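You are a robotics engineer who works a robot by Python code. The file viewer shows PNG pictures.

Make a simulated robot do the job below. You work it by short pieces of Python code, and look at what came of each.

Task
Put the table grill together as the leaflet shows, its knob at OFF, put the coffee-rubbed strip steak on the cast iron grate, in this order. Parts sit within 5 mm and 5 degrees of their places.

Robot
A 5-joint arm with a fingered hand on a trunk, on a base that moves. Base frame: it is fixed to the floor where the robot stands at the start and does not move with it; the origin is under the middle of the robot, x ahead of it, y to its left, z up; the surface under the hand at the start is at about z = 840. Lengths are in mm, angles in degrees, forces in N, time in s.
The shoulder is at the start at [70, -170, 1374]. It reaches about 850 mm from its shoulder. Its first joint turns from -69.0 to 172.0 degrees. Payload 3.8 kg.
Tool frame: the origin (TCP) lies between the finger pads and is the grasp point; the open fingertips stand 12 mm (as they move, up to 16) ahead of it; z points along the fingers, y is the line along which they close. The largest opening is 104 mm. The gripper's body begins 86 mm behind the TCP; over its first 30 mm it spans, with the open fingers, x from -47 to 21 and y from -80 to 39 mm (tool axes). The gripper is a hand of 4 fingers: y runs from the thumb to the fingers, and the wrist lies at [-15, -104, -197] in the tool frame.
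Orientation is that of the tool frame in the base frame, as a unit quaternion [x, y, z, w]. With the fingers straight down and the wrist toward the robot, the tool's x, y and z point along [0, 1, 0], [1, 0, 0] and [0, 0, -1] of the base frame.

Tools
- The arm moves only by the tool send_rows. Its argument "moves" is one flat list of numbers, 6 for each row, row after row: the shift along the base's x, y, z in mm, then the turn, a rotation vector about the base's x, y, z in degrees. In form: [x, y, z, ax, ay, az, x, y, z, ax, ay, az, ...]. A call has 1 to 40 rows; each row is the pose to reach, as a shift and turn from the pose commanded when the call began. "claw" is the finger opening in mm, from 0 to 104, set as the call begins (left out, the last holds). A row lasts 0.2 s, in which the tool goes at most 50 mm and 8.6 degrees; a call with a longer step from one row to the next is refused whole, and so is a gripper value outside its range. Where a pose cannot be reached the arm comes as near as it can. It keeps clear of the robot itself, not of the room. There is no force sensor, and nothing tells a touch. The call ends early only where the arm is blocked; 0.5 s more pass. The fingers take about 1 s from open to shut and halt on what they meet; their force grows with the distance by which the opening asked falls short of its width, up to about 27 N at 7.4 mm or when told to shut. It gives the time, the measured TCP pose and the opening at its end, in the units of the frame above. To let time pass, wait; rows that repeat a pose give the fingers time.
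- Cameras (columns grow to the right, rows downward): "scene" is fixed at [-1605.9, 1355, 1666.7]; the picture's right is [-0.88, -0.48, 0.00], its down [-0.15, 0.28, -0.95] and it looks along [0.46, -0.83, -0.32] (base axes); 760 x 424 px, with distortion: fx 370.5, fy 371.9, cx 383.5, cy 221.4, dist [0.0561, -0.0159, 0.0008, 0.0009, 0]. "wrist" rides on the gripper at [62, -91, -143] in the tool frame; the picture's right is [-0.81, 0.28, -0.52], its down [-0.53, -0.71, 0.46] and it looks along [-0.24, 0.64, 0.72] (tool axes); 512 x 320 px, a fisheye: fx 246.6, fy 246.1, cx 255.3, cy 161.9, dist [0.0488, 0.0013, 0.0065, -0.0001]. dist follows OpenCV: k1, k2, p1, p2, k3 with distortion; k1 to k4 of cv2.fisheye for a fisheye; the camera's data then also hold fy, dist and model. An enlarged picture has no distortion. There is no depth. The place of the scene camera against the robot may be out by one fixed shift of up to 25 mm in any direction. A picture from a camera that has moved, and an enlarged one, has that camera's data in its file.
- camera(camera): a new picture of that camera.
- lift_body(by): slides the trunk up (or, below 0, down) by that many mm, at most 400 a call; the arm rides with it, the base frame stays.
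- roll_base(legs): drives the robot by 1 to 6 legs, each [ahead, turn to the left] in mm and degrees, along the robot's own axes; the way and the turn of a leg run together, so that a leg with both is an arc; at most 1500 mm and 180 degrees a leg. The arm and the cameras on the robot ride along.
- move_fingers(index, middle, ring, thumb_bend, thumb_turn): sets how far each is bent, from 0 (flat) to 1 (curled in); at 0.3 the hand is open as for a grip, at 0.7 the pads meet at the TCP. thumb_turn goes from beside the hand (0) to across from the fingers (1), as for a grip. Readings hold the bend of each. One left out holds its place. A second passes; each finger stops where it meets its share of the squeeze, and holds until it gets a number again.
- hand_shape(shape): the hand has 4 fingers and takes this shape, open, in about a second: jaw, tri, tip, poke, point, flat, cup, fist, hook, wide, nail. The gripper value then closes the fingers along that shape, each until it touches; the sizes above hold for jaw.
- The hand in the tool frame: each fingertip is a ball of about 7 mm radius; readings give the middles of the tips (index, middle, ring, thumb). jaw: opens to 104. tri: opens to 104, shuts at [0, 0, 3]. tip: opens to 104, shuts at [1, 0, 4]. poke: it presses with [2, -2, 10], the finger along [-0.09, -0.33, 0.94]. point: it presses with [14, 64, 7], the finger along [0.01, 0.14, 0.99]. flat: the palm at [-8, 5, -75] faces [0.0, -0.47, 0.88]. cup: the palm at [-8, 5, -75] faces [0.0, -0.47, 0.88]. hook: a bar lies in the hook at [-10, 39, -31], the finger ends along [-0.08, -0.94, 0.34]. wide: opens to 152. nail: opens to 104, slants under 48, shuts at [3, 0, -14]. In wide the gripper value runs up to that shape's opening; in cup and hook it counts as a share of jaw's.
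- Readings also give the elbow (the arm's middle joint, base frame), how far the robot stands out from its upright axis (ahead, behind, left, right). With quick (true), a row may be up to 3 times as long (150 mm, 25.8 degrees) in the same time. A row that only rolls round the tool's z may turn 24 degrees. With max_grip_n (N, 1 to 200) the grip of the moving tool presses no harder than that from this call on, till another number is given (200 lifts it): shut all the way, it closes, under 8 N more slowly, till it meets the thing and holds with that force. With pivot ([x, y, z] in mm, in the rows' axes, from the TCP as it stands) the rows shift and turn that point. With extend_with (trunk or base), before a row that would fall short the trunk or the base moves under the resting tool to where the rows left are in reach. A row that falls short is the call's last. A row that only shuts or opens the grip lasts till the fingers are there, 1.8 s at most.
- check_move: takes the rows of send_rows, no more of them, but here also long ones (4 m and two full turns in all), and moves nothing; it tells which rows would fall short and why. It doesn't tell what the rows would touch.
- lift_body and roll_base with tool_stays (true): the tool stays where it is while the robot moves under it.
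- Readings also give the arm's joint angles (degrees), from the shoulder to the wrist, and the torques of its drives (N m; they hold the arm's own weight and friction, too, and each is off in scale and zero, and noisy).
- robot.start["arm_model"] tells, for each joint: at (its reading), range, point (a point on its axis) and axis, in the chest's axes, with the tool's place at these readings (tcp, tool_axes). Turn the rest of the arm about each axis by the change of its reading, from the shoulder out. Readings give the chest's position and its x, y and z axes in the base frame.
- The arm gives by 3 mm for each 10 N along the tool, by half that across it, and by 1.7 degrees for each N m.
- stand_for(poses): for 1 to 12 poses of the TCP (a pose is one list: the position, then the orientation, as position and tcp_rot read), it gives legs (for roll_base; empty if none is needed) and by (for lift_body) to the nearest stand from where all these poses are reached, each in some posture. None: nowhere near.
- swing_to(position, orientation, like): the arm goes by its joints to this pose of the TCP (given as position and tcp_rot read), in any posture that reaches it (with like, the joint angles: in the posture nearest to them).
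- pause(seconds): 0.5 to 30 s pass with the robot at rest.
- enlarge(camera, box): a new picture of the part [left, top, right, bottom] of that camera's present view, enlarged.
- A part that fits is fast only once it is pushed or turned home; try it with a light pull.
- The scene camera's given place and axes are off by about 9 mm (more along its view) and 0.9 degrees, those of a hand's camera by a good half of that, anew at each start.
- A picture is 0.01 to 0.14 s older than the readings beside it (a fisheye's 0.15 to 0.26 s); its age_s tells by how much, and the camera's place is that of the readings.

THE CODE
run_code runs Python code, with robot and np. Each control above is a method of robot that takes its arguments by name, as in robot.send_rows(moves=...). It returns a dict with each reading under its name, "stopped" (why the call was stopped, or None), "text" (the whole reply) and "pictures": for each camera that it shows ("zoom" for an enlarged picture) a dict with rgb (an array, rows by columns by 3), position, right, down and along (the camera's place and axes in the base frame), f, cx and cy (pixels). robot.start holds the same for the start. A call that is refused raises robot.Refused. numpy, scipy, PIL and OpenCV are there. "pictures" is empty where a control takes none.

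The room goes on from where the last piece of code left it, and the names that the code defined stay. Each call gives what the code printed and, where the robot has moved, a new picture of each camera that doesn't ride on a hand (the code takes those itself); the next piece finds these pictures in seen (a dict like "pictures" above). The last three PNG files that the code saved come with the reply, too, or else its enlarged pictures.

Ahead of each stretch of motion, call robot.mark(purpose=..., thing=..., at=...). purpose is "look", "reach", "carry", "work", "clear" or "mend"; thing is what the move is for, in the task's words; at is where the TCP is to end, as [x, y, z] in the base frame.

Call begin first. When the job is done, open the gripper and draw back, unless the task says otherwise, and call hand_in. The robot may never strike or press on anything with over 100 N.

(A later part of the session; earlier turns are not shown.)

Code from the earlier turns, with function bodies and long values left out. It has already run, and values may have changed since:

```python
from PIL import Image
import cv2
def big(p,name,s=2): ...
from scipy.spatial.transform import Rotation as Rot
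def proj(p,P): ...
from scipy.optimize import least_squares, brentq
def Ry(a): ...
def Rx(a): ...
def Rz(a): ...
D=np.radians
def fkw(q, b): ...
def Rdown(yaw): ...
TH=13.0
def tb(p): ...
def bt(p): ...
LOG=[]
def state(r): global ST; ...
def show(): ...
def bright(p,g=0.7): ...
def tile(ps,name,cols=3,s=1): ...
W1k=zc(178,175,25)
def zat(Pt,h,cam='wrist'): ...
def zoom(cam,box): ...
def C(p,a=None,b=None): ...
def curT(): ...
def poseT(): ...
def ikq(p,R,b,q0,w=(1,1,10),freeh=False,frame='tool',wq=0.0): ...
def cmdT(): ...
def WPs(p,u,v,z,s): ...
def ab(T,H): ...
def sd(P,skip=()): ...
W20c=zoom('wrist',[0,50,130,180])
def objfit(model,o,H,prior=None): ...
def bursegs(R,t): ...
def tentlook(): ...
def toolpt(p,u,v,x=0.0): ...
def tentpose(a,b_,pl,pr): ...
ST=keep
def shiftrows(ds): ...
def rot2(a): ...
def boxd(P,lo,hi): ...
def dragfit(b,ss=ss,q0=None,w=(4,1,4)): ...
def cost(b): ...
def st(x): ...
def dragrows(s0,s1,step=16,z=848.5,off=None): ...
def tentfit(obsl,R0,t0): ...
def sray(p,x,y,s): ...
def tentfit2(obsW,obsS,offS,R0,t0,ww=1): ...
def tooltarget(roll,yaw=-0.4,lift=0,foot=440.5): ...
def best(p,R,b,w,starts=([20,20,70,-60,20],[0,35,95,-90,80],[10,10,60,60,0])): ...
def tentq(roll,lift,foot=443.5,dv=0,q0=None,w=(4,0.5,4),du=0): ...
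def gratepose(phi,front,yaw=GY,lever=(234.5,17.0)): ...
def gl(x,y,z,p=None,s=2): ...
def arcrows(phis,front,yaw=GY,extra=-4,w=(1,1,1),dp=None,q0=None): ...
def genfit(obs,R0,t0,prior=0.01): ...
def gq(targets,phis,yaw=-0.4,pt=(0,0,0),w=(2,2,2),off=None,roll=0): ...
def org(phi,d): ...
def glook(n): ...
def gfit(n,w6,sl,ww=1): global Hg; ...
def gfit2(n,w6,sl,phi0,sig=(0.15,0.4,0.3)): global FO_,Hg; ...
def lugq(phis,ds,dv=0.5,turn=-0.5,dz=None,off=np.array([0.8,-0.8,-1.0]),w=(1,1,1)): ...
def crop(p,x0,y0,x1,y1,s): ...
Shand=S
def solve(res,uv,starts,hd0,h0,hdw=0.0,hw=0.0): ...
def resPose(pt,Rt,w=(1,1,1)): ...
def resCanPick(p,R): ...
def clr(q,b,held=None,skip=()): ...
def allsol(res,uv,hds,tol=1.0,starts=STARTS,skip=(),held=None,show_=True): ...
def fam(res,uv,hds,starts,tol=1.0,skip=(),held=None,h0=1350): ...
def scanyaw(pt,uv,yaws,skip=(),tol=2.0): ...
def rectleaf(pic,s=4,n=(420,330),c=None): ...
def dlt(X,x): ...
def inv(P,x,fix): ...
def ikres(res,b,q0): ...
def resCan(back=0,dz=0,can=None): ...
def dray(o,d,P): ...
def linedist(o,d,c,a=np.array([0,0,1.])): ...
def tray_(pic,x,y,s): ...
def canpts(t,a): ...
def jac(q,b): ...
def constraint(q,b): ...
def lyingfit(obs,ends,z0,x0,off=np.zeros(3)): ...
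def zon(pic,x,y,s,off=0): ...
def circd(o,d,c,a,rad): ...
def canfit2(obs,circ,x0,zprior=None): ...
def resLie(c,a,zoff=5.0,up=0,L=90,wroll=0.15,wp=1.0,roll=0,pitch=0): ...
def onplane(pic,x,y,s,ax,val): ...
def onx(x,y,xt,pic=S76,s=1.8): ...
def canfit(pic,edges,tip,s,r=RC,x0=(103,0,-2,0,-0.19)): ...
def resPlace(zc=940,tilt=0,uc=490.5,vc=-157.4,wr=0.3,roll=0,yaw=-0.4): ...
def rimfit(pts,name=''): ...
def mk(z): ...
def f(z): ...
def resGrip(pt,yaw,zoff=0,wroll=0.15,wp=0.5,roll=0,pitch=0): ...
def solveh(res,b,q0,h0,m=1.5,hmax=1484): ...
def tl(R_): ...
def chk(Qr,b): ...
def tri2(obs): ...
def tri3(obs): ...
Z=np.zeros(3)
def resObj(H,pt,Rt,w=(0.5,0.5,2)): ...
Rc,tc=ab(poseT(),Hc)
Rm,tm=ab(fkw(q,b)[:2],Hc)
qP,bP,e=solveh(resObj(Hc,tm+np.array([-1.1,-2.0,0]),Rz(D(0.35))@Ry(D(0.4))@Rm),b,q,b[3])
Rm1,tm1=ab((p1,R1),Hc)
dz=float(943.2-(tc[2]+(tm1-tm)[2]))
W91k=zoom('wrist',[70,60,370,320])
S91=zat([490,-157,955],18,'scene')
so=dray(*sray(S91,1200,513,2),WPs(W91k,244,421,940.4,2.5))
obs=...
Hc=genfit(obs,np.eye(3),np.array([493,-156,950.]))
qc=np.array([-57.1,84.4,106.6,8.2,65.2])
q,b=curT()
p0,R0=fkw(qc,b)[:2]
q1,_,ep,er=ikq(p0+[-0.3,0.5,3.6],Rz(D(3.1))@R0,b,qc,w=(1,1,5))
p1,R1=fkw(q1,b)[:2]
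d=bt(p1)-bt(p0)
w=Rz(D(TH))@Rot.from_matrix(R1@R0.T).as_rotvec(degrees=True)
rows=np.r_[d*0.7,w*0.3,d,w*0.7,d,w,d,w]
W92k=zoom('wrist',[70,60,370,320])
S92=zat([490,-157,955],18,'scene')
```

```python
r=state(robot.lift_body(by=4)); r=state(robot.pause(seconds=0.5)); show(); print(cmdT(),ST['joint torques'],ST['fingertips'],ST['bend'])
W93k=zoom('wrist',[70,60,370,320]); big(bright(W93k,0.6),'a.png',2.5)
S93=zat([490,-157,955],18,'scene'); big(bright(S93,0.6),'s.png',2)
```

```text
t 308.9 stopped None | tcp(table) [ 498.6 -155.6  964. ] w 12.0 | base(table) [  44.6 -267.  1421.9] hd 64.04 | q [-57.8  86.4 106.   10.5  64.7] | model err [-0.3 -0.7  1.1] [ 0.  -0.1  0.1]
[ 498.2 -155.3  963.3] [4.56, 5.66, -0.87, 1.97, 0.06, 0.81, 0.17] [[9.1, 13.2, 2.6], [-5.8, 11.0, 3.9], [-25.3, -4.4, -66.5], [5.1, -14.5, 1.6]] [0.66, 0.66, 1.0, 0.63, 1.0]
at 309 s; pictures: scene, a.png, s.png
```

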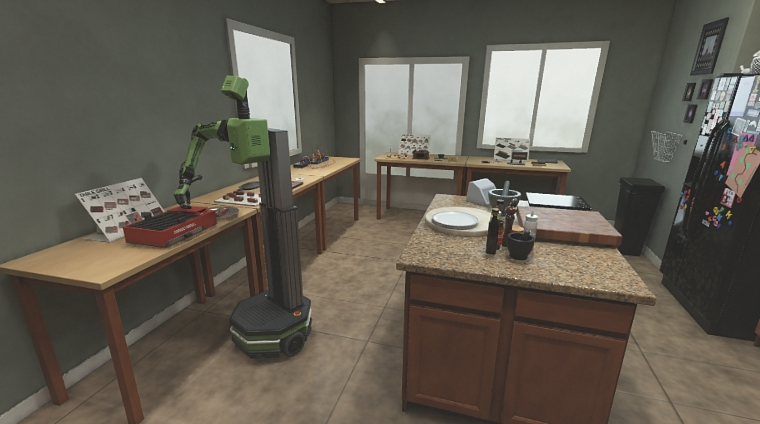

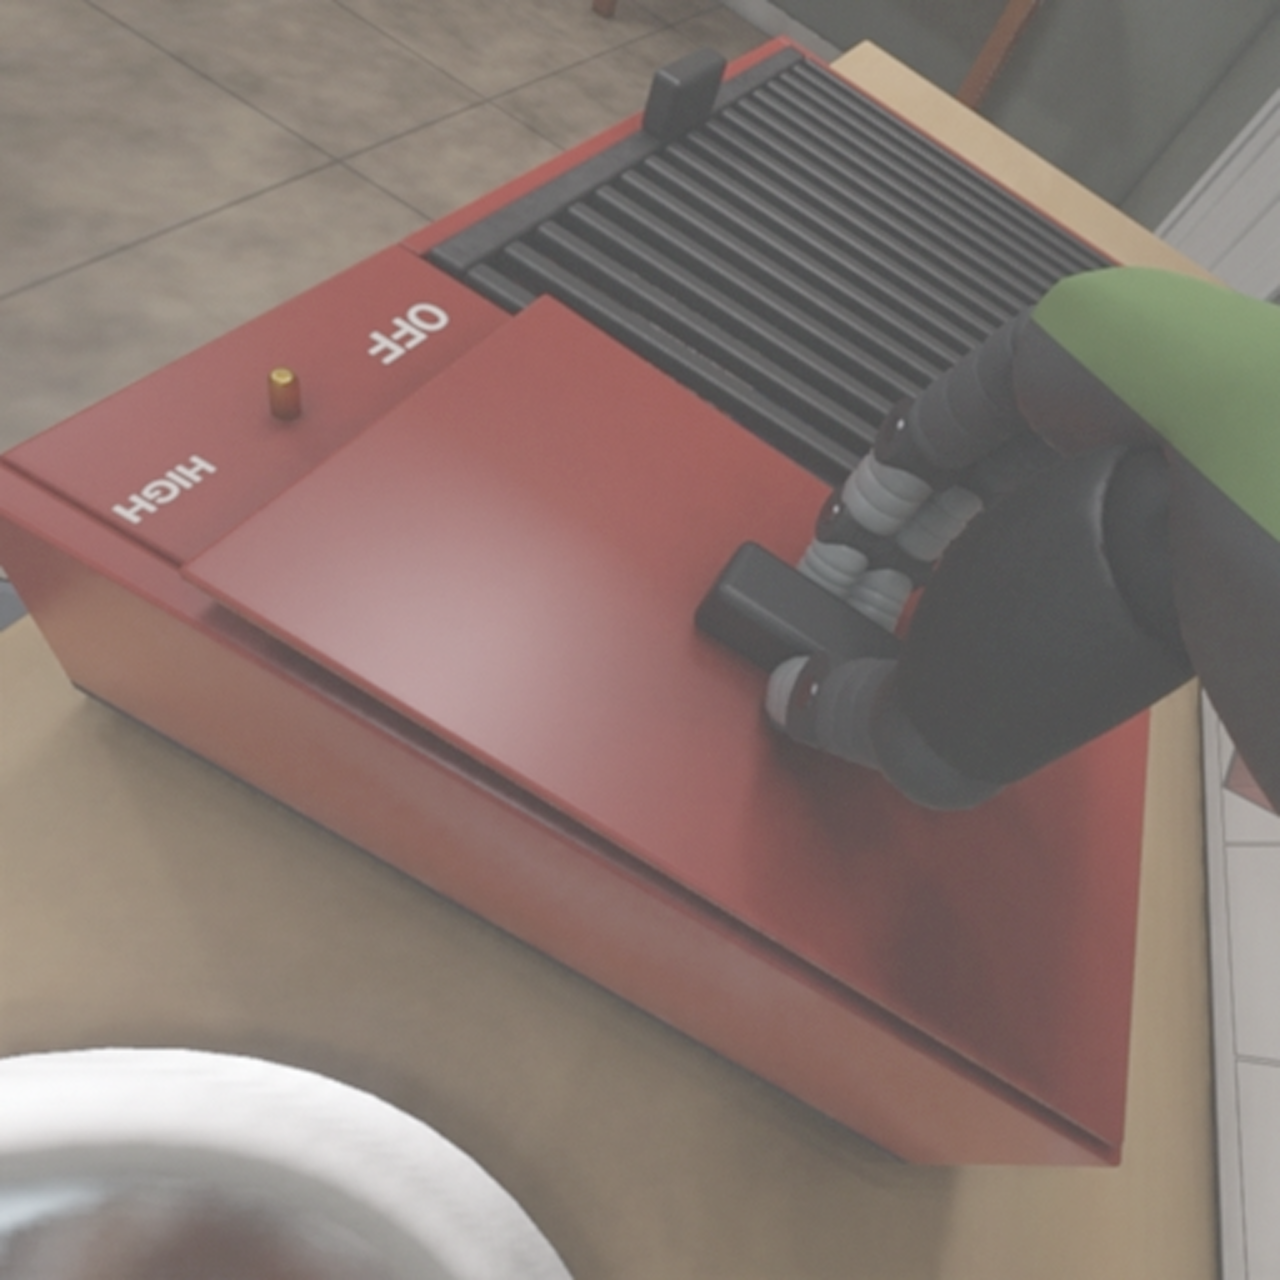

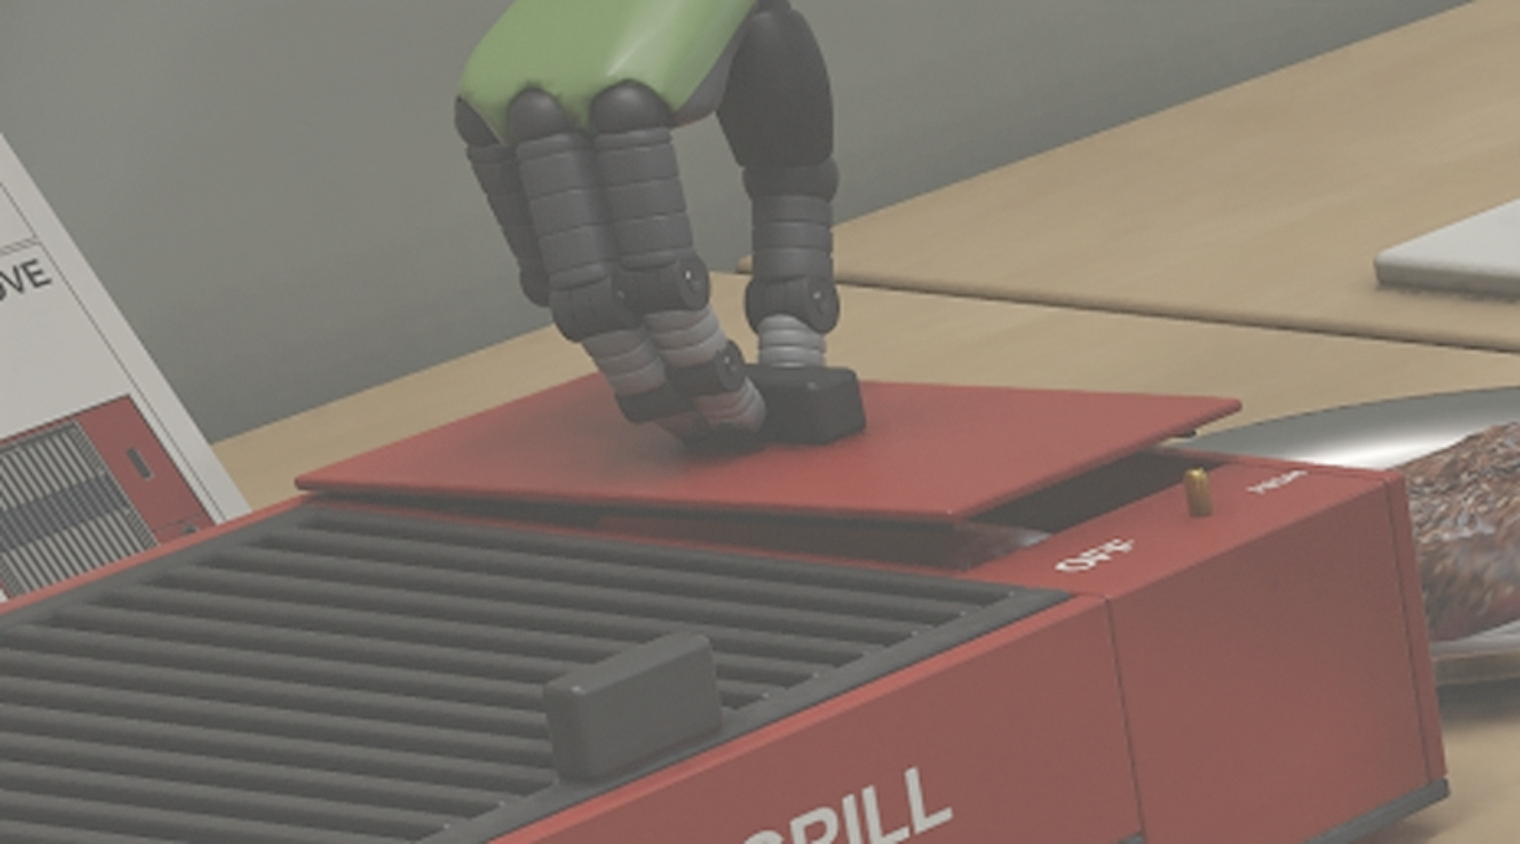

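```python
for n,x,y in [('BR out',1119,1165),('right out',0,523),('spindle',285,409),('front out',401,243)]: print(n,WPs(W93k,x,y,940.4,2.5))
so=dray(*sray(S93,1200,513,2),WPs(W93k,285,409,940.4,2.5)); print('so',so)
obs=[(W93k,181,573,2.5,(-103.7,-53.2,-0.7),1,Z),(W93k,546,294,2.5,(-103.7,53.2,-0.3),1,Z),(W93k,1122,1146,2.5,(103.7,-53.2,-1.2),1,Z),(W93k,750,541,2.5,(-23.5,7.5,17.3),0.5,Z),(W93k,694,620,2.5,(-24,-8,0.5),0.5,Z),(S93,294,480,2,(103.7,53.2,-0.7),0.7,so),(S93,951,513,2,(-103.7,53.2,-0.5),0.7,so),(S93,1242,402,2,(-103.7,-53.2,-0.7),0.7,so)]
Hc=genfit(obs,np.eye(3),np.array([493,-156,950.]))
Rc,tc=ab(poseT(),Hc); print([np.round(Rc@np.array(P)+tc,1).tolist() for P in [(93,46,-8),(93,-46,-8),(-93,46,-8),(-93,-46,-8),(104,53.5,-3),(104,-53.5,-3)]])
```

```text
BR out [ 597.5 -212.4  940.4]
right out [ 351.4 -213.3  940.4]
spindle [ 363.2 -163.6  940.4]
front out [340.7 -99.5 940.4]
so [-0.7 -0.3 -0.9]
res [0.3 0.5 0.5 0.2 0.7 0.4 0.3 0.6] pos [ 490.4 -157.   951.6] ZYX [-0.   2.8  0.6] | in tool [-96.1  -5.8  -2.9] [ -1.4   6.4 -13.4]
[[583.0, -111.0, 939.5], [582.9, -203.0, 938.6], [397.2, -110.8, 948.6], [397.1, -202.8, 947.7], [594.2, -103.5, 944.1], [594.1, -210.5, 943.0]]
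at 309 s; pictures: none, as the robot has not moved
```

```python
r=state(robot.send_rows(moves=shiftrows([[2.7,0.3,0],[2.7,0.3,0]]))); show()
r=state(robot.lift_body(by=-7.5)); r=state(robot.pause(seconds=0.5)); show(); print(cmdT(),ST['joint torques'],ST['fingertips'],ST['bend'])
W94k=zoom('wrist',[70,60,370,320]); big(bright(W94k,0.6),'a.png',2.5)
S94=zat([490,-157,955],18,'scene'); big(bright(S94,0.6),'s.png',2)
```

```text
t 309.8 stopped None | tcp(table) [ 501.9 -155.3  964.4] w 12.1 | base(table) [  44.6 -267.1 1421.9] hd 64.04 | q [-57.7  86.6 105.6  10.9  65. ] | model err [-1.3 -1.   1.2] [-0.  -0.   0.1]
t 311.2 stopped None | tcp(table) [ 501.3 -154.5  956.3] w 12.9 | base(table) [  44.7 -266.2 1414.3] hd 64.04 | q [-57.7  86.6 105.7  10.8  64.9] | model err [-1.  -0.6  1.7] [0. 0. 0.]
[ 500.9 -154.8  957.6] [4.94, 5.26, -1.01, 2.16, 0.05, 0.72, 0.23] [[9.2, 13.5, 4.8], [-12.0, 11.2, 3.1], [-25.3, -4.4, -66.5], [5.1, -14.5, 1.6]] [0.65, 0.68, 1.0, 0.63, 1.0]
at 311 s; pictures: scene, a.png, s.png
```

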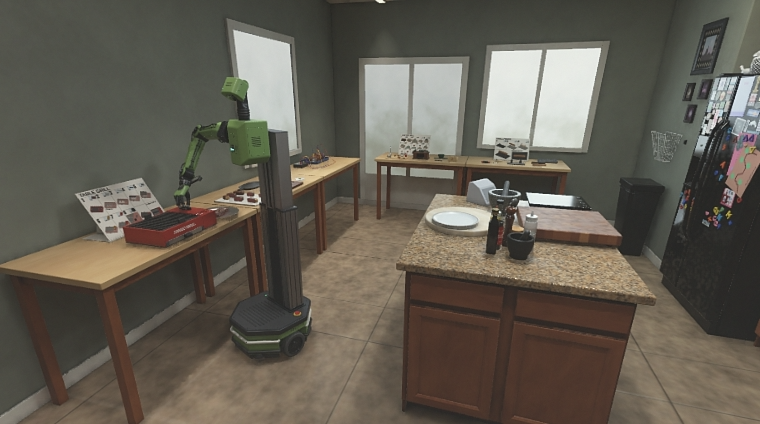

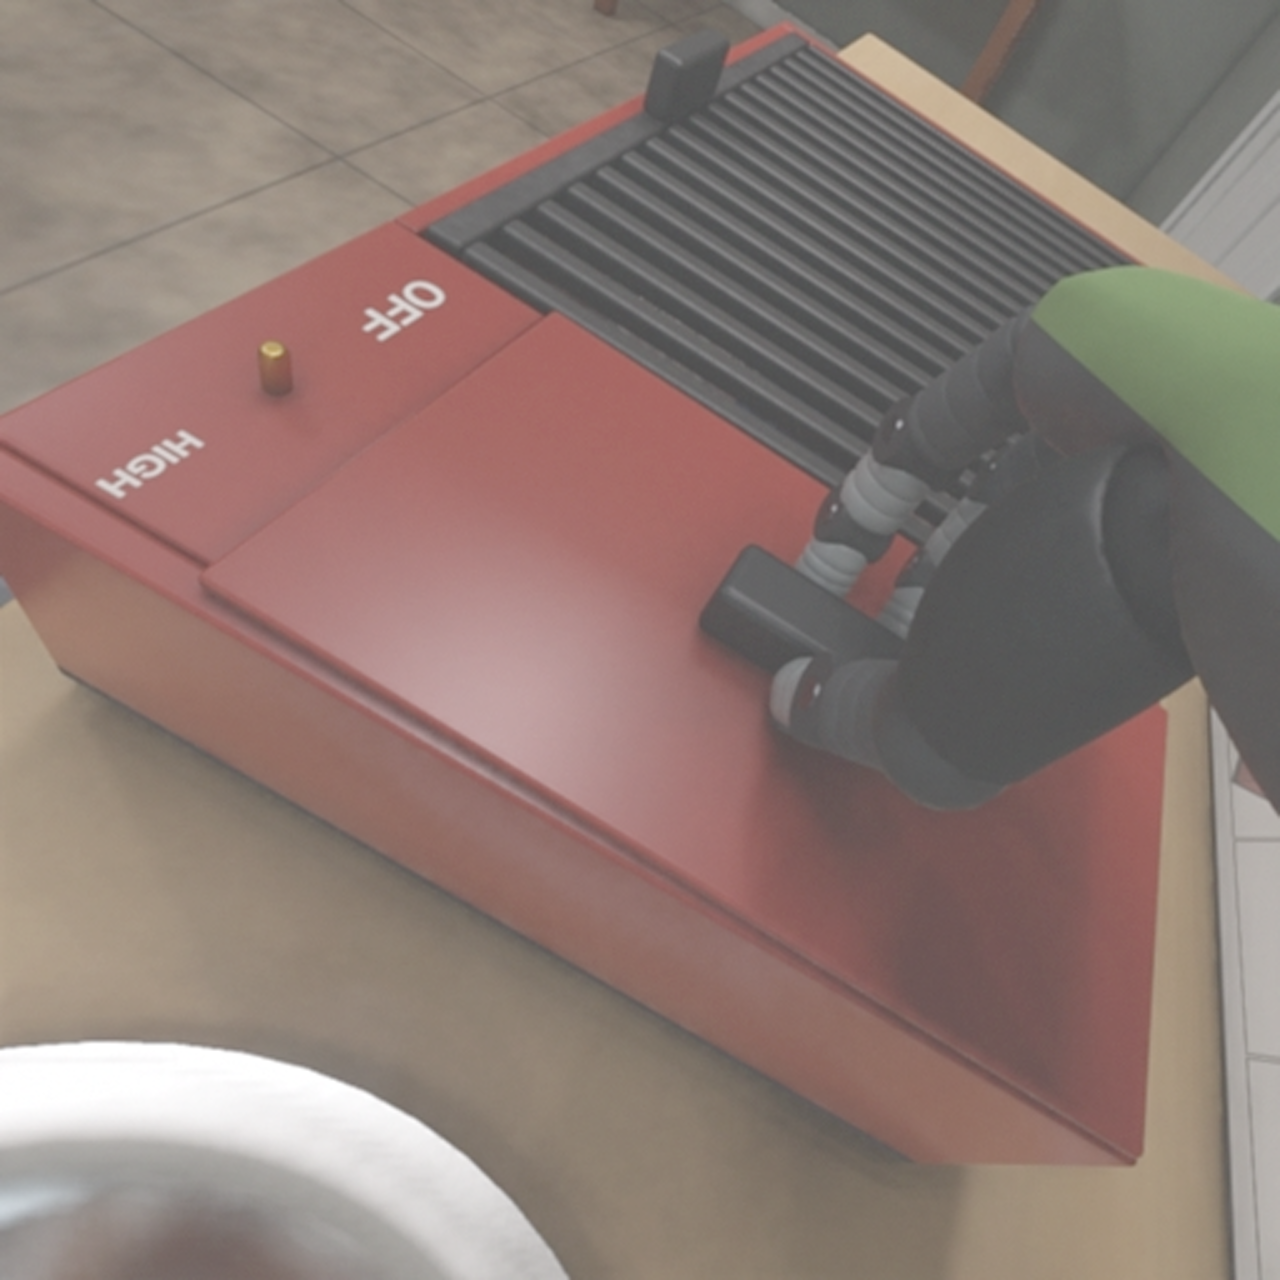

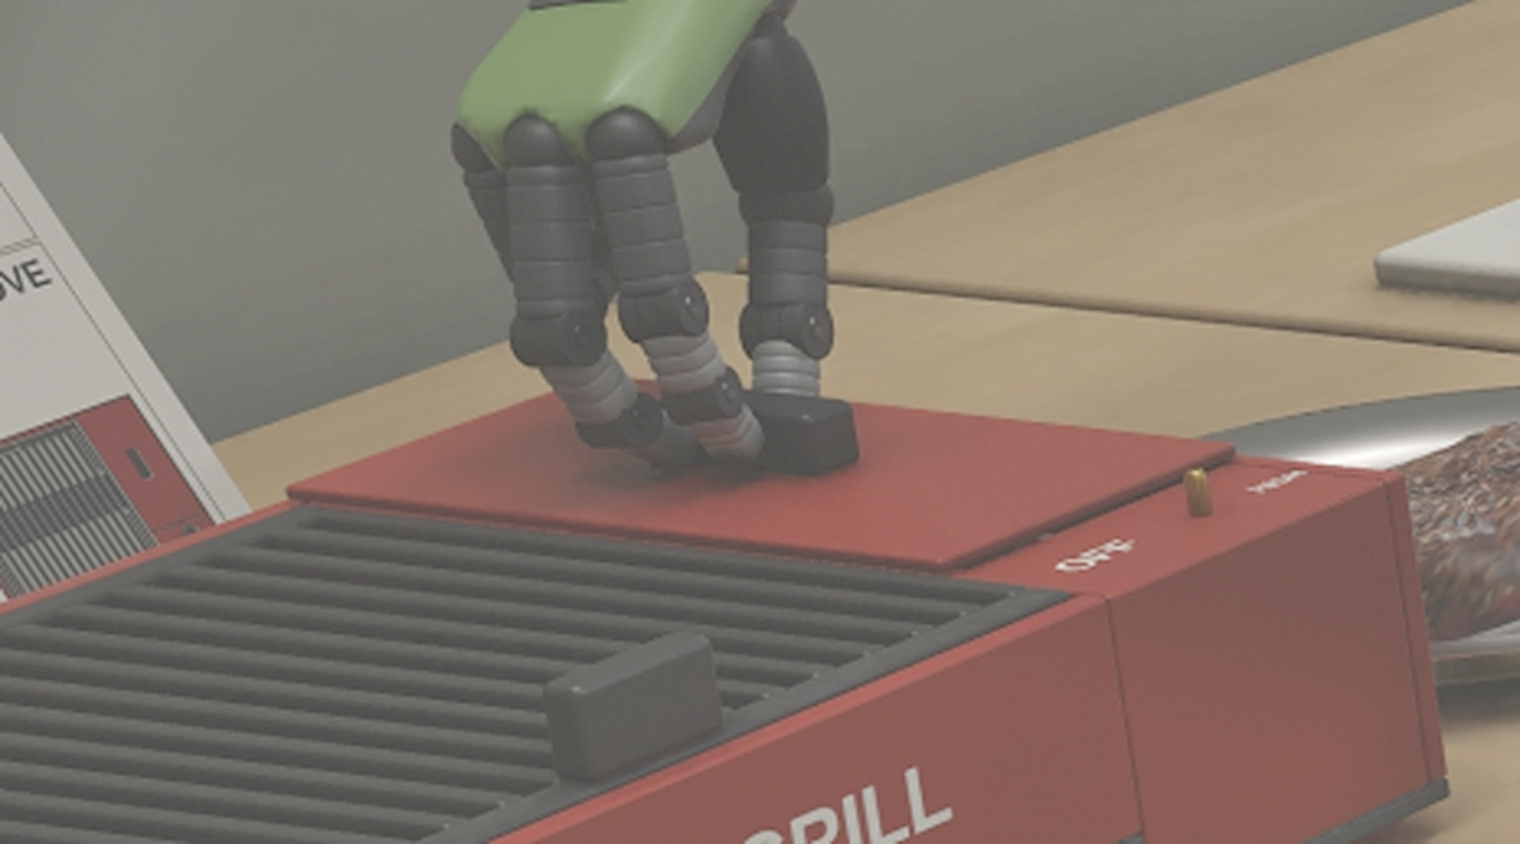

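```python
robot.mark(purpose="clear",thing="bay cover",at=bt([501,-155,1010]).tolist())
r=state(robot.send_rows(moves=shiftrows([[0,0,-1],[0,0,-1],[0,0,-1],[0,0,-0.5]]),claw=36)); show()
W95k=zoom('wrist',[70,60,370,320]); big(bright(W95k,0.6),'a.png',2.5)
S95=zat([490,-157,955],18,'scene'); big(bright(S95,0.6),'s.png',2)
```

```text
t 312.4 stopped None | tcp(table) [ 499.5 -154.1  957.1] w 37.8 | base(table) [  44.4 -265.8 1413.4] hd 64.05 | q [-57.7  86.7 106.   10.6  65.1] | model err [-1.3  0.4  0.7] [-0.  0.  0.]
at 312 s; pictures: scene, a.png, s.png
```

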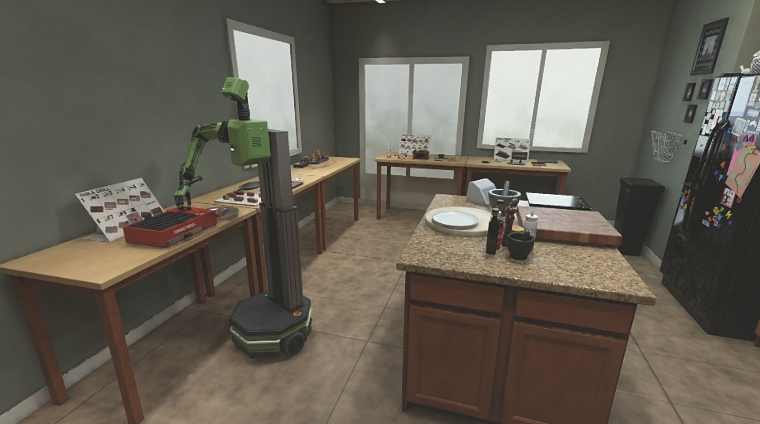

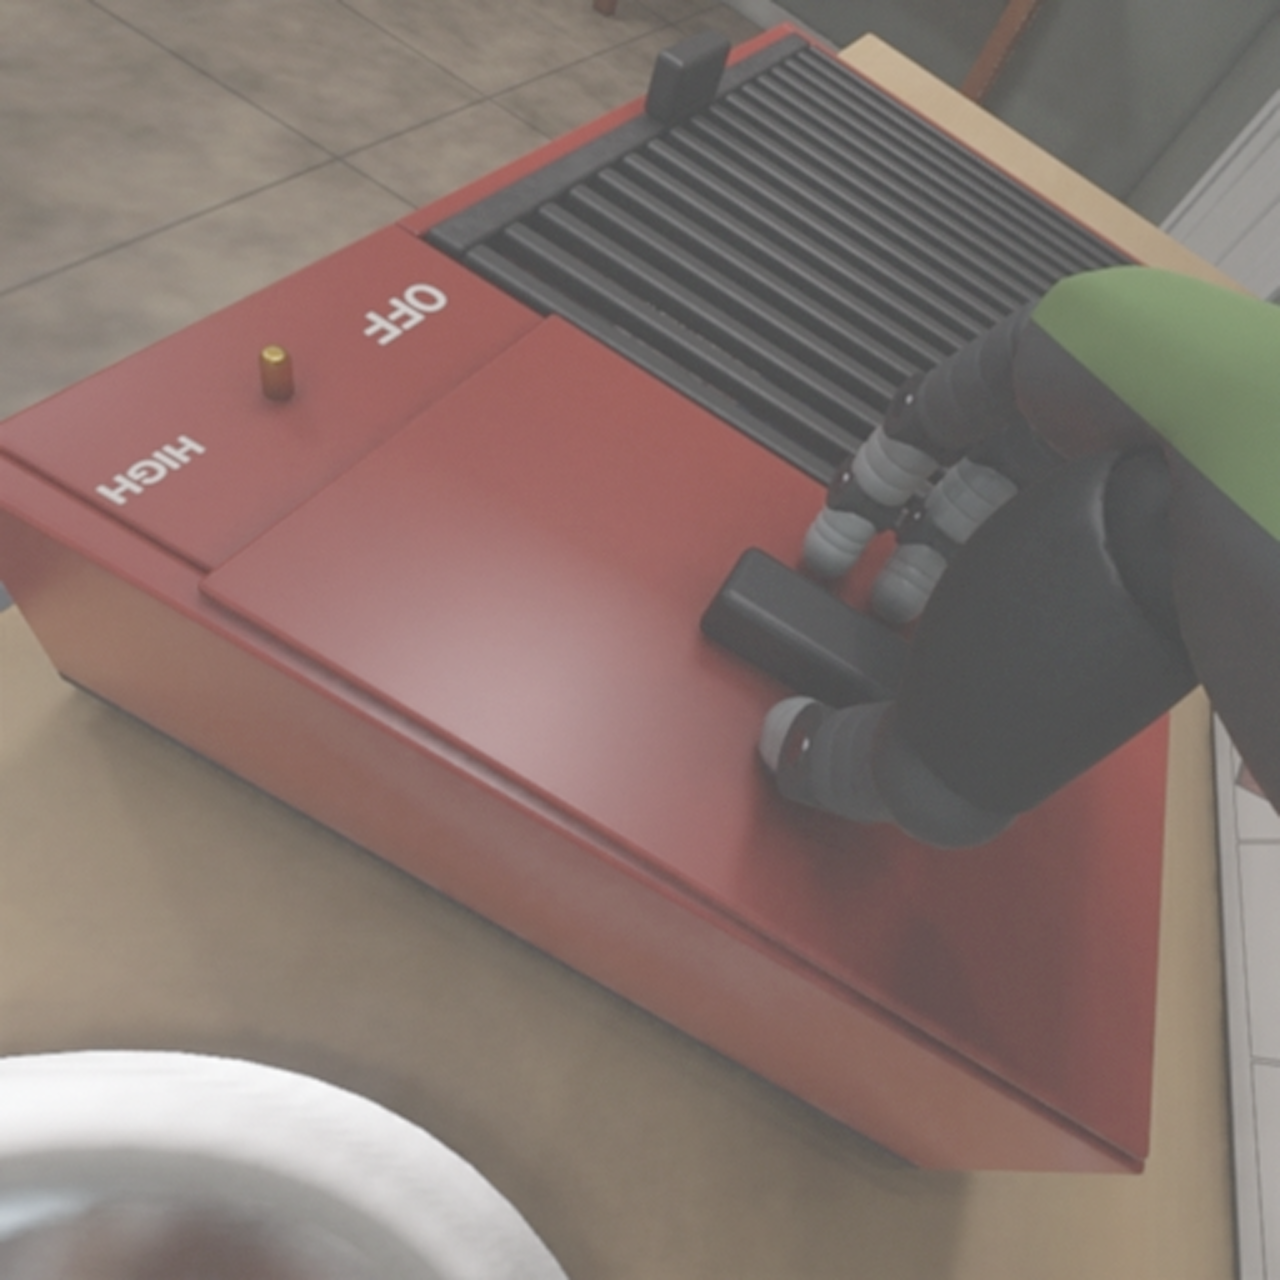

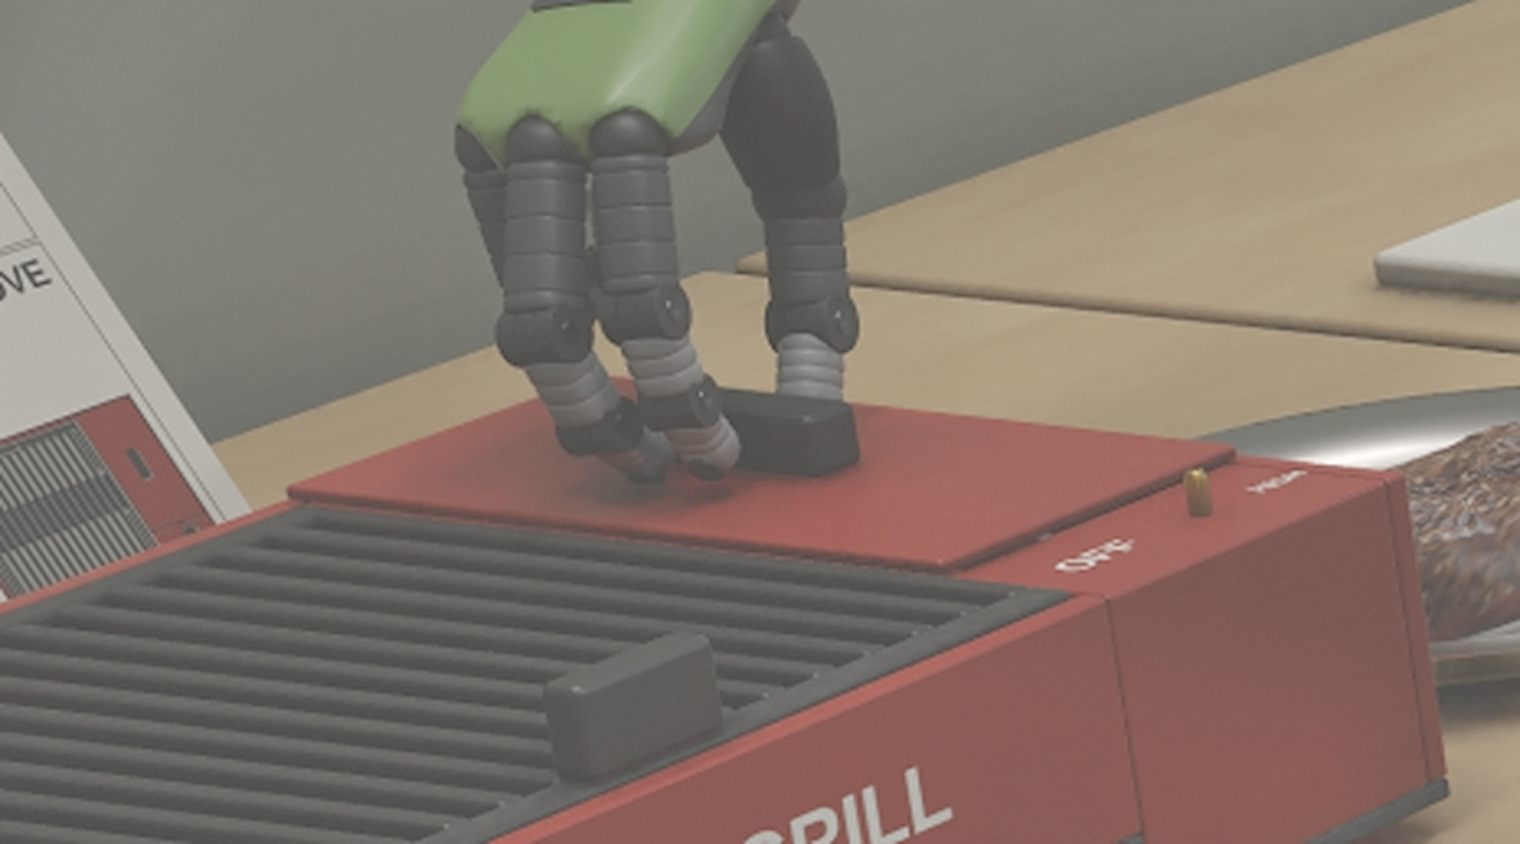

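```python
for n,x,y in [('BR out',1143,1174),('right out',0,502),('spindle',278,389),('front out',397,223)]: print(n,WPs(W95k,x,y,940.4,2.5))
so=dray(*sray(S95,1200,513,2),WPs(W95k,278,389,940.4,2.5)); print('so',so)
obs=[(W95k,200,586,2.5,(-103.7,-53.2,-0.7),1,Z),(W95k,553,314,2.5,(-103.7,53.2,-0.3),1,Z),(W95k,1147,1162,2.5,(103.7,-53.2,-1.2),1,Z),(W95k,753,547,2.5,(-23.5,7.5,17.3),0.5,Z),(W95k,700,627,2.5,(-24,-8,0.5),0.5,Z),(S95,287,489,2,(103.7,53.2,-0.7),0.7,so),(S95,941,565,2,(-103.7,53.2,-0.5),0.7,so),(S95,1235,447,2,(-103.7,-53.2,-0.7),0.7,so),(S95,618,378,2,(103.7,-53.2,0),0.3,so)]
Hc=genfit(obs,np.eye(3),np.array([493,-156,945.]))
a=zoom('wrist',[85,165,135,215]); b_=zoom('wrist',[310,280,360,320]); tile([bright(a,0.6),bright(b_,0.6)],'a.png',2,1.5)
```

```text
BR out [ 596.7 -212.8  940.4]
right out [ 353.2 -211.4  940.4]
spindle [ 363.1 -163.7  940.4]
front out [ 340.8 -100.4  940.4]
so [-0.8 -0.3 -0.9]
res [0.5 0.3 0.4 0.3 0.7 0.3 0.2 0.1 1.3] pos [ 492.6 -156.2  943.7] ZYX [-1. -0. -0.] | in tool [-97.   -8.7  -3.4] [ -2.3   5.2 -14.1]
at 312 s; pictures: a.png
```

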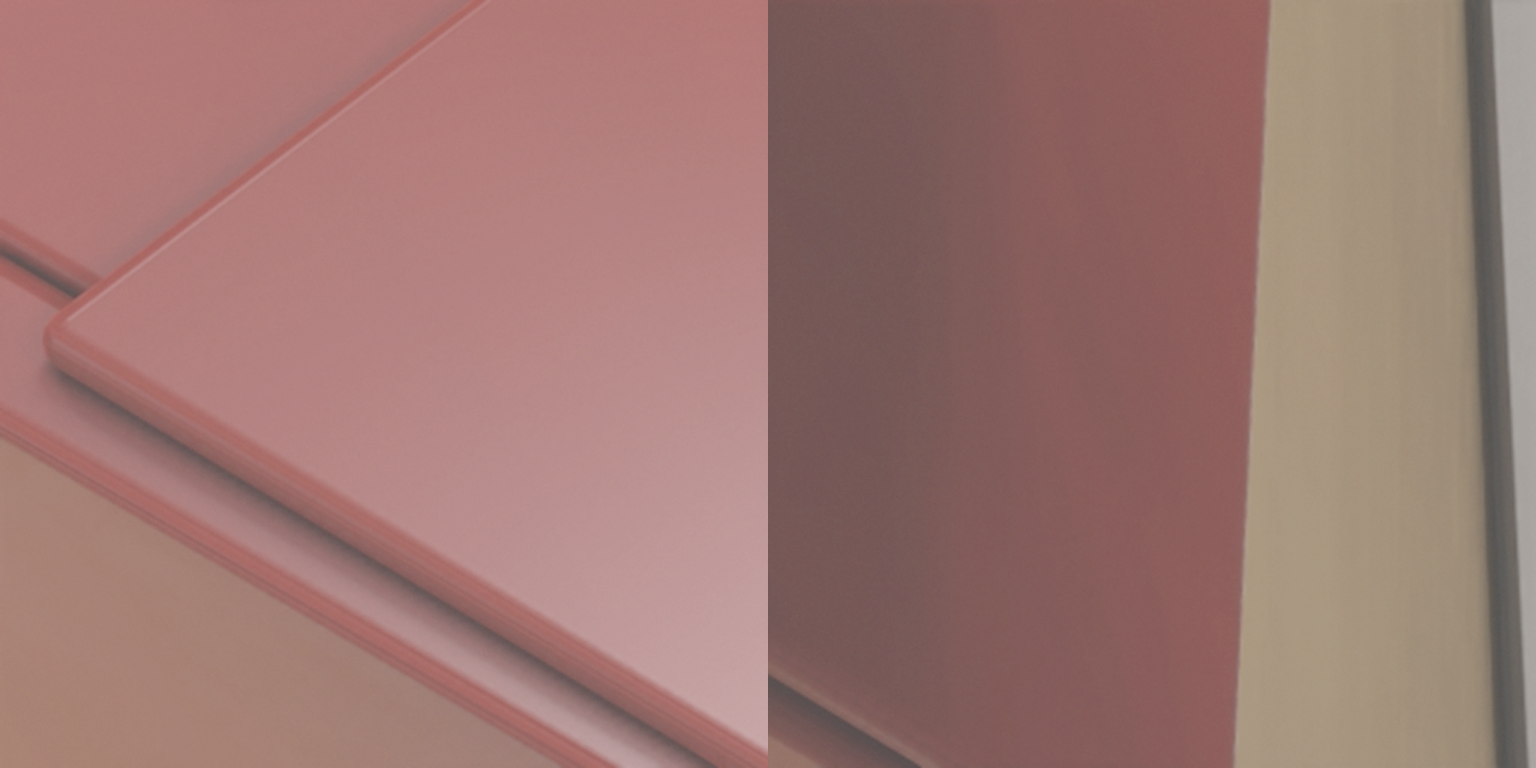

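```python
def circfit(pic,pts,s,z):
    P=np.array([WPs(pic,x,y,z,s)[:2] for x,y in pts]); S=least_squares(lambda c:np.linalg.norm(P-c[:2],axis=1)-c[2],np.r_[P.mean(0),15]); return S.x,S.fun
for z in (860,862.7,866):
    c,r_=circfit(W1k,[(300,283),(365,266),(430,280),(490,330),(515,395),(490,462),(440,495)],1.5,z)
    a=WPs(W1k,393.5,384,z,1.5); e=WPs(W1k,508,437.5,z,1.5); print(z,c,np.round(r_,1),'ptr %.1f'%np.degrees(np.arctan2(*(e-a)[1::-1])),a,e)
print('back wall out',WPs(W1k,300,285,940.4,1.5),WPs(W1k,440,530,940.4,1.5),'leaf',WPs(W1k,600,0,842,1.5),WPs(W1k,768,265,842,1.5))
print(W20c['rgb'].shape); big(bright(W20c,0.6),'a.png',1.5)
```

```text
860 [640.7  41.1  15.3] [ 0.1 -0.  -0.1 -0.1  0.2  0.  -0.1] ptr -51.9 [641.6  40.5 860. ] [650.6  29.  860. ]
862.7 [639.4  40.3  15.2] [ 0.1 -0.  -0.1 -0.1  0.2  0.  -0.1] ptr -51.9 [640.3  39.8 862.7] [649.2  28.3 862.7]
866 [637.8  39.4  15. ] [ 0.1 -0.  -0.1 -0.1  0.2  0.  -0.1] ptr -51.9 [638.7  38.8 866. ] [647.5  27.5 866. ]
back wall out [599.7  29.1 940.4] [599.3   4.  940.4] leaf [705.9  85.8 842. ] [706.4  41.1 842. ]
(512, 512, 3)
at 312 s; pictures: a.png
```

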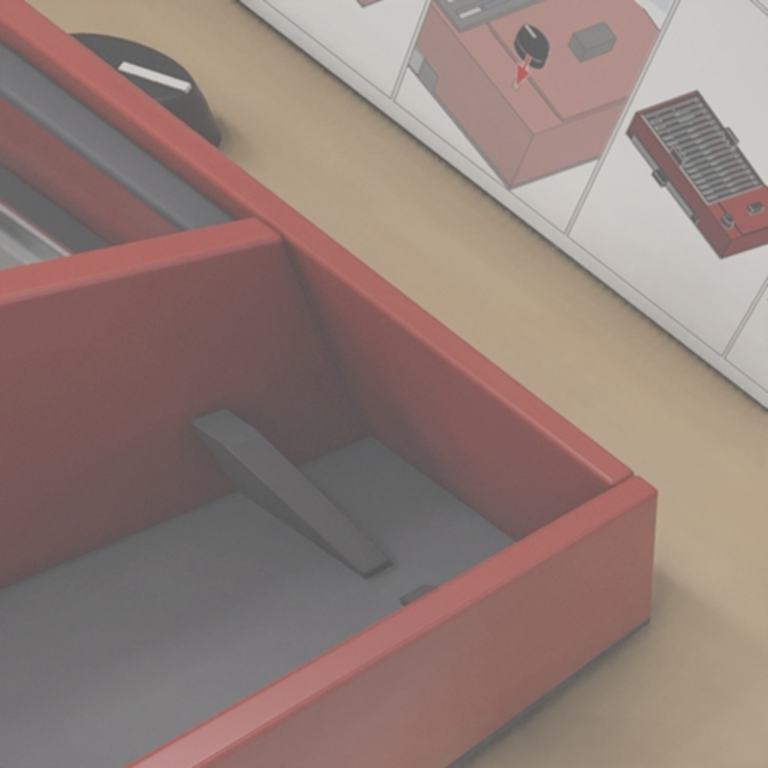

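```python
def handmodel(w):
    y=w/2+7; f=(y-23.8)/27.1
    dip=33+f*18.6; pip=38.5+f*9.3; ip=-31.5-f*20.8; tm=-41-f*4
    P=[]
    for x in (9,-9): P+=[[x,y,4,7.5],[x,dip,-9.5,10],[x,(dip+pip)/2,-23,9],[x,pip,-36,11],[x,(pip+28)/2,-57,10],[x,28,-78,12]]
    P+=[[-26,27,-34,10],[-22,0,-37,9],[-27,28,-56,10],[-29,28,-78,12],[0,-y-.5,3,8],[1,ip,-17,12],[1,(ip+tm)/2,-35,10],[2,tm,-52,12],[3,-33,-72,17],[5,-25,-90,17]]
    P+=[[-30,15,-92,17],[4,15,-92,17],[-28,-20,-106,19],[2,-20,-106,19],[-13,-52,-124,35],[-15,-80,-150,42],[-15,-104,-197,45],[62,-91,-143,20],[40,-85,-140,12]]
    return np.array(P,float)
def overlay(pic,HP,p,R,off,s,name):
    im=cv2.resize(np.asarray(bright(pic,0.6)['rgb']).astype('uint8'),None,fx=s,fy=s,interpolation=cv2.INTER_CUBIC); c=C(pic)
    for x,y,z,r_ in HP:
        P=bt(p+R@[x,y,z]-off); uv=proj(c,P)[0]; rr=r_*c['f']/np.linalg.norm(P-np.array(c['position']))
        cv2.circle(im,(int((uv[0]+.5)*s),int((uv[1]+.5)*s)),int(rr*s),(255,255,0),1)
    Image.fromarray(im).save(name)
l=[x for x in LOG if x['time_s']==220.8][-1]
p_=tb(np.array(l['position'])); R_=Rz(D(-TH))@Rot.from_quat(l['tcp_rot']).as_matrix()
overlay(Shand,handmodel(33),p_,R_,np.array([0,0,-2.]),2,'s.png')
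S96=zat([500,-180,1030],24,'scene'); p,R=poseT(); overlay(S96,handmodel(37),p,R,so,2,'a.png')
```

```text
at 312 s; pictures: s.png, a.png
```

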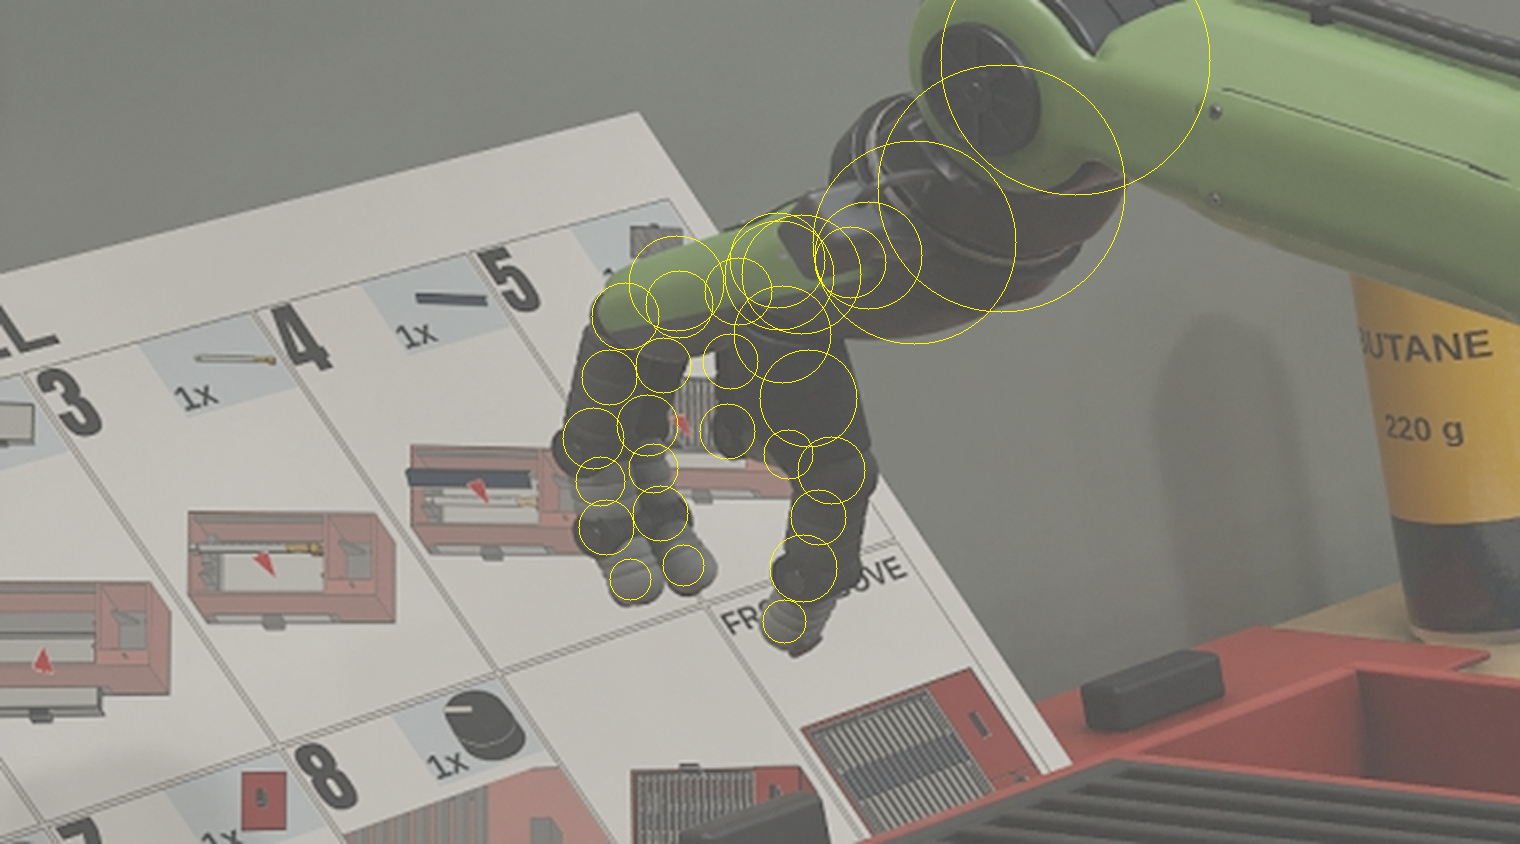

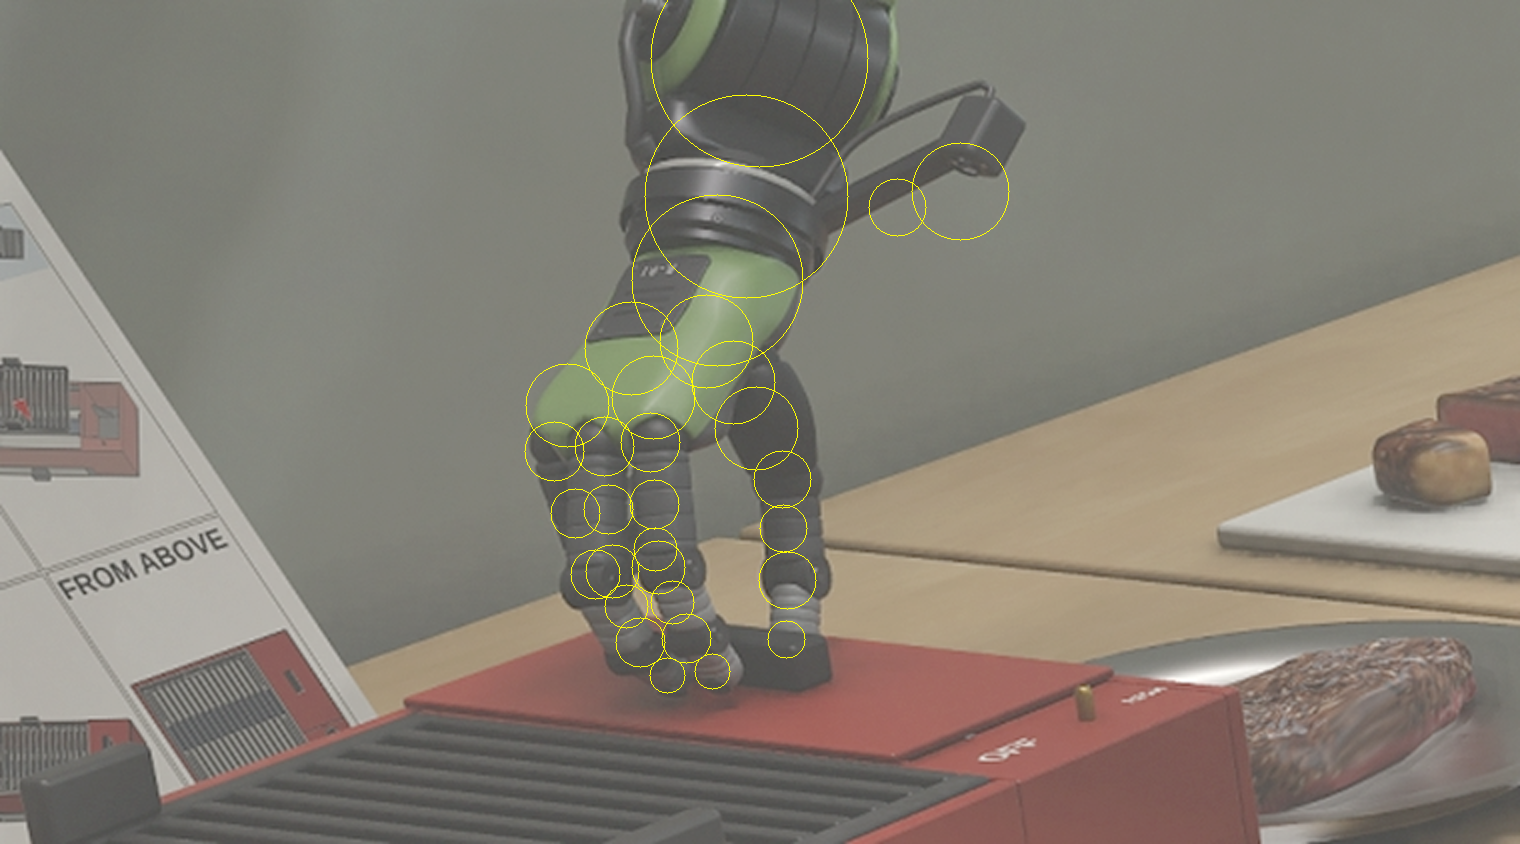

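```python
BOX={'table':([305,-2500,780],[932,565,841.5]),'wall':([938,-3000,0],[1100,3000,2500]),'body':([339,-213,840],[599,187,943.7]),'lugB':([579,17,940],[592,63,963]),'lugF':([348,17,940],[361,63,963]),'handle':([468,-165,940],[518,-147,962]),'spindle':([358,-169,940],[368,-159,955]),'plate':([345,-520,840],[615,-245,885]),'board':([340,-1000,840],[712,-632,885])}
HANDP=handmodel(52); HANDP[:,3]+=1.5
KN=np.array([639.5,40.0,852.5])
def Rk(psi,lean,roll=0): return Rz(D(psi))@Ry(D(-roll))@Rx(D(-lean))@Rdown(0)
print(np.round(Rk(0,15)[:,2],2),np.round(Rk(0,0,10)[:,1],2))
def hclr(p,R,skip=('table',)):
    d=sd(p+HANDP[:,:3]@R.T,skip)-HANDP[:,3]; return d.min(),d.argmin()
for psi in (-110,-90,-75,-60,-45,-30):
    print(psi,[(lean,[round(hclr(KN-Rk(psi,lean,ro)@[0,0,3.8],Rk(psi,lean,ro))[0]) for ro in (-8,0,8)]) for lean in (0,8,15,22)])
```

```text
[ 0.  -0.3 -1. ] [1.  0.  0.2]
-110 [(0, [-15, -10, -6]), (8, [-3, 1, 2]), (15, [3, -4, -16]), (22, [-11, -22, -34])]
-90 [(0, [-8, -7, -7]), (8, [6, 7, 7]), (15, [14, 14, 10]), (22, [4, -2, -9])]
-75 [(0, [-1, -5, -9]), (8, [14, 10, 3]), (15, [21, 20, 14]), (22, [23, 22, 18])]
-60 [(0, [-6, -11, -15]), (8, [7, 3, -6]), (15, [15, 12, 0]), (22, [15, 15, 8])]
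-45 [(0, [-9, -19, -18]), (8, [0, -8, -8]), (15, [6, 4, -9]), (22, [8, 6, -7])]
-30 [(0, [-10, -19, -26]), (8, [-5, -17, -18]), (15, [-1, -7, -9]), (22, [1, -2, -13])]
at 312 s; pictures: none, as the robot has not moved
```

```python
q,b=curT(); uv=[44.6,-266.4]
SP=np.array([363.0,-163.8,940.4+11.5])
def scan(pt,Rt,hds,starts,lab):
    for hd in hds:
        bestS=[]
        for s0 in starts:
            for h0 in (1250,1420):
                qq,bb,e=solveh(resPose(pt-Rt@[0,0,3.8],Rt),[*uv,hd],s0,h0,m=3)
                if e<4 and not any(np.abs(qq-x).max()<8 for x in bestS):
                    bestS.append(qq); print(lab,hd,np.round(qq).astype(int),'h %.0f e %.1f'%(bb[3],e),'clr',np.round(clr(qq,bb,skip=('table','spindle'))))
for psi,lean in [(-75,15),(-65,16)]:
    print(psi,lean)
    scan(KN,Rk(psi,lean),(55,64,72,80,90,100),[[16,35,60,-95,130],[30,30,50,-100,150],[0,60,70,-70,160]],' pick')
    scan(SP,Rk(psi+141.6,lean),(55,64,72,80,90,100),[[-61,44,122,-21,34],[-40,30,120,-60,0],[0,20,120,-100,-20],[-50,70,130,-30,60]],' place')
```

```text
-75 15
 pick 80 [  45   36   29 -112  116] h 1294 e 0.1 clr [ 20. 244.]
 pick 90 [ 49  44   5 -97 115] h 1320 e 3.2 clr [ 19. 272.]
 place 55 [-40  11 141 -62  -7] h 1404 e 2.6 clr [-3. 36.]
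-65 16
 pick 80 [  39   36   38 -112  108] h 1303 e 1.3 clr [ 17. 235.]
 pick 90 [ 46  42   5 -90 109] h 1354 e 0.7 clr [ 15. 263.]
 place 55 [-40   7 124 -44 -20] h 1484 e 2.2 clr [-4. 22.]
 place 64 [-46  19 125 -41   0] h 1484 e 3.2 clr [-4. 78.]
at 312 s; pictures: none, as the robot has not moved
```

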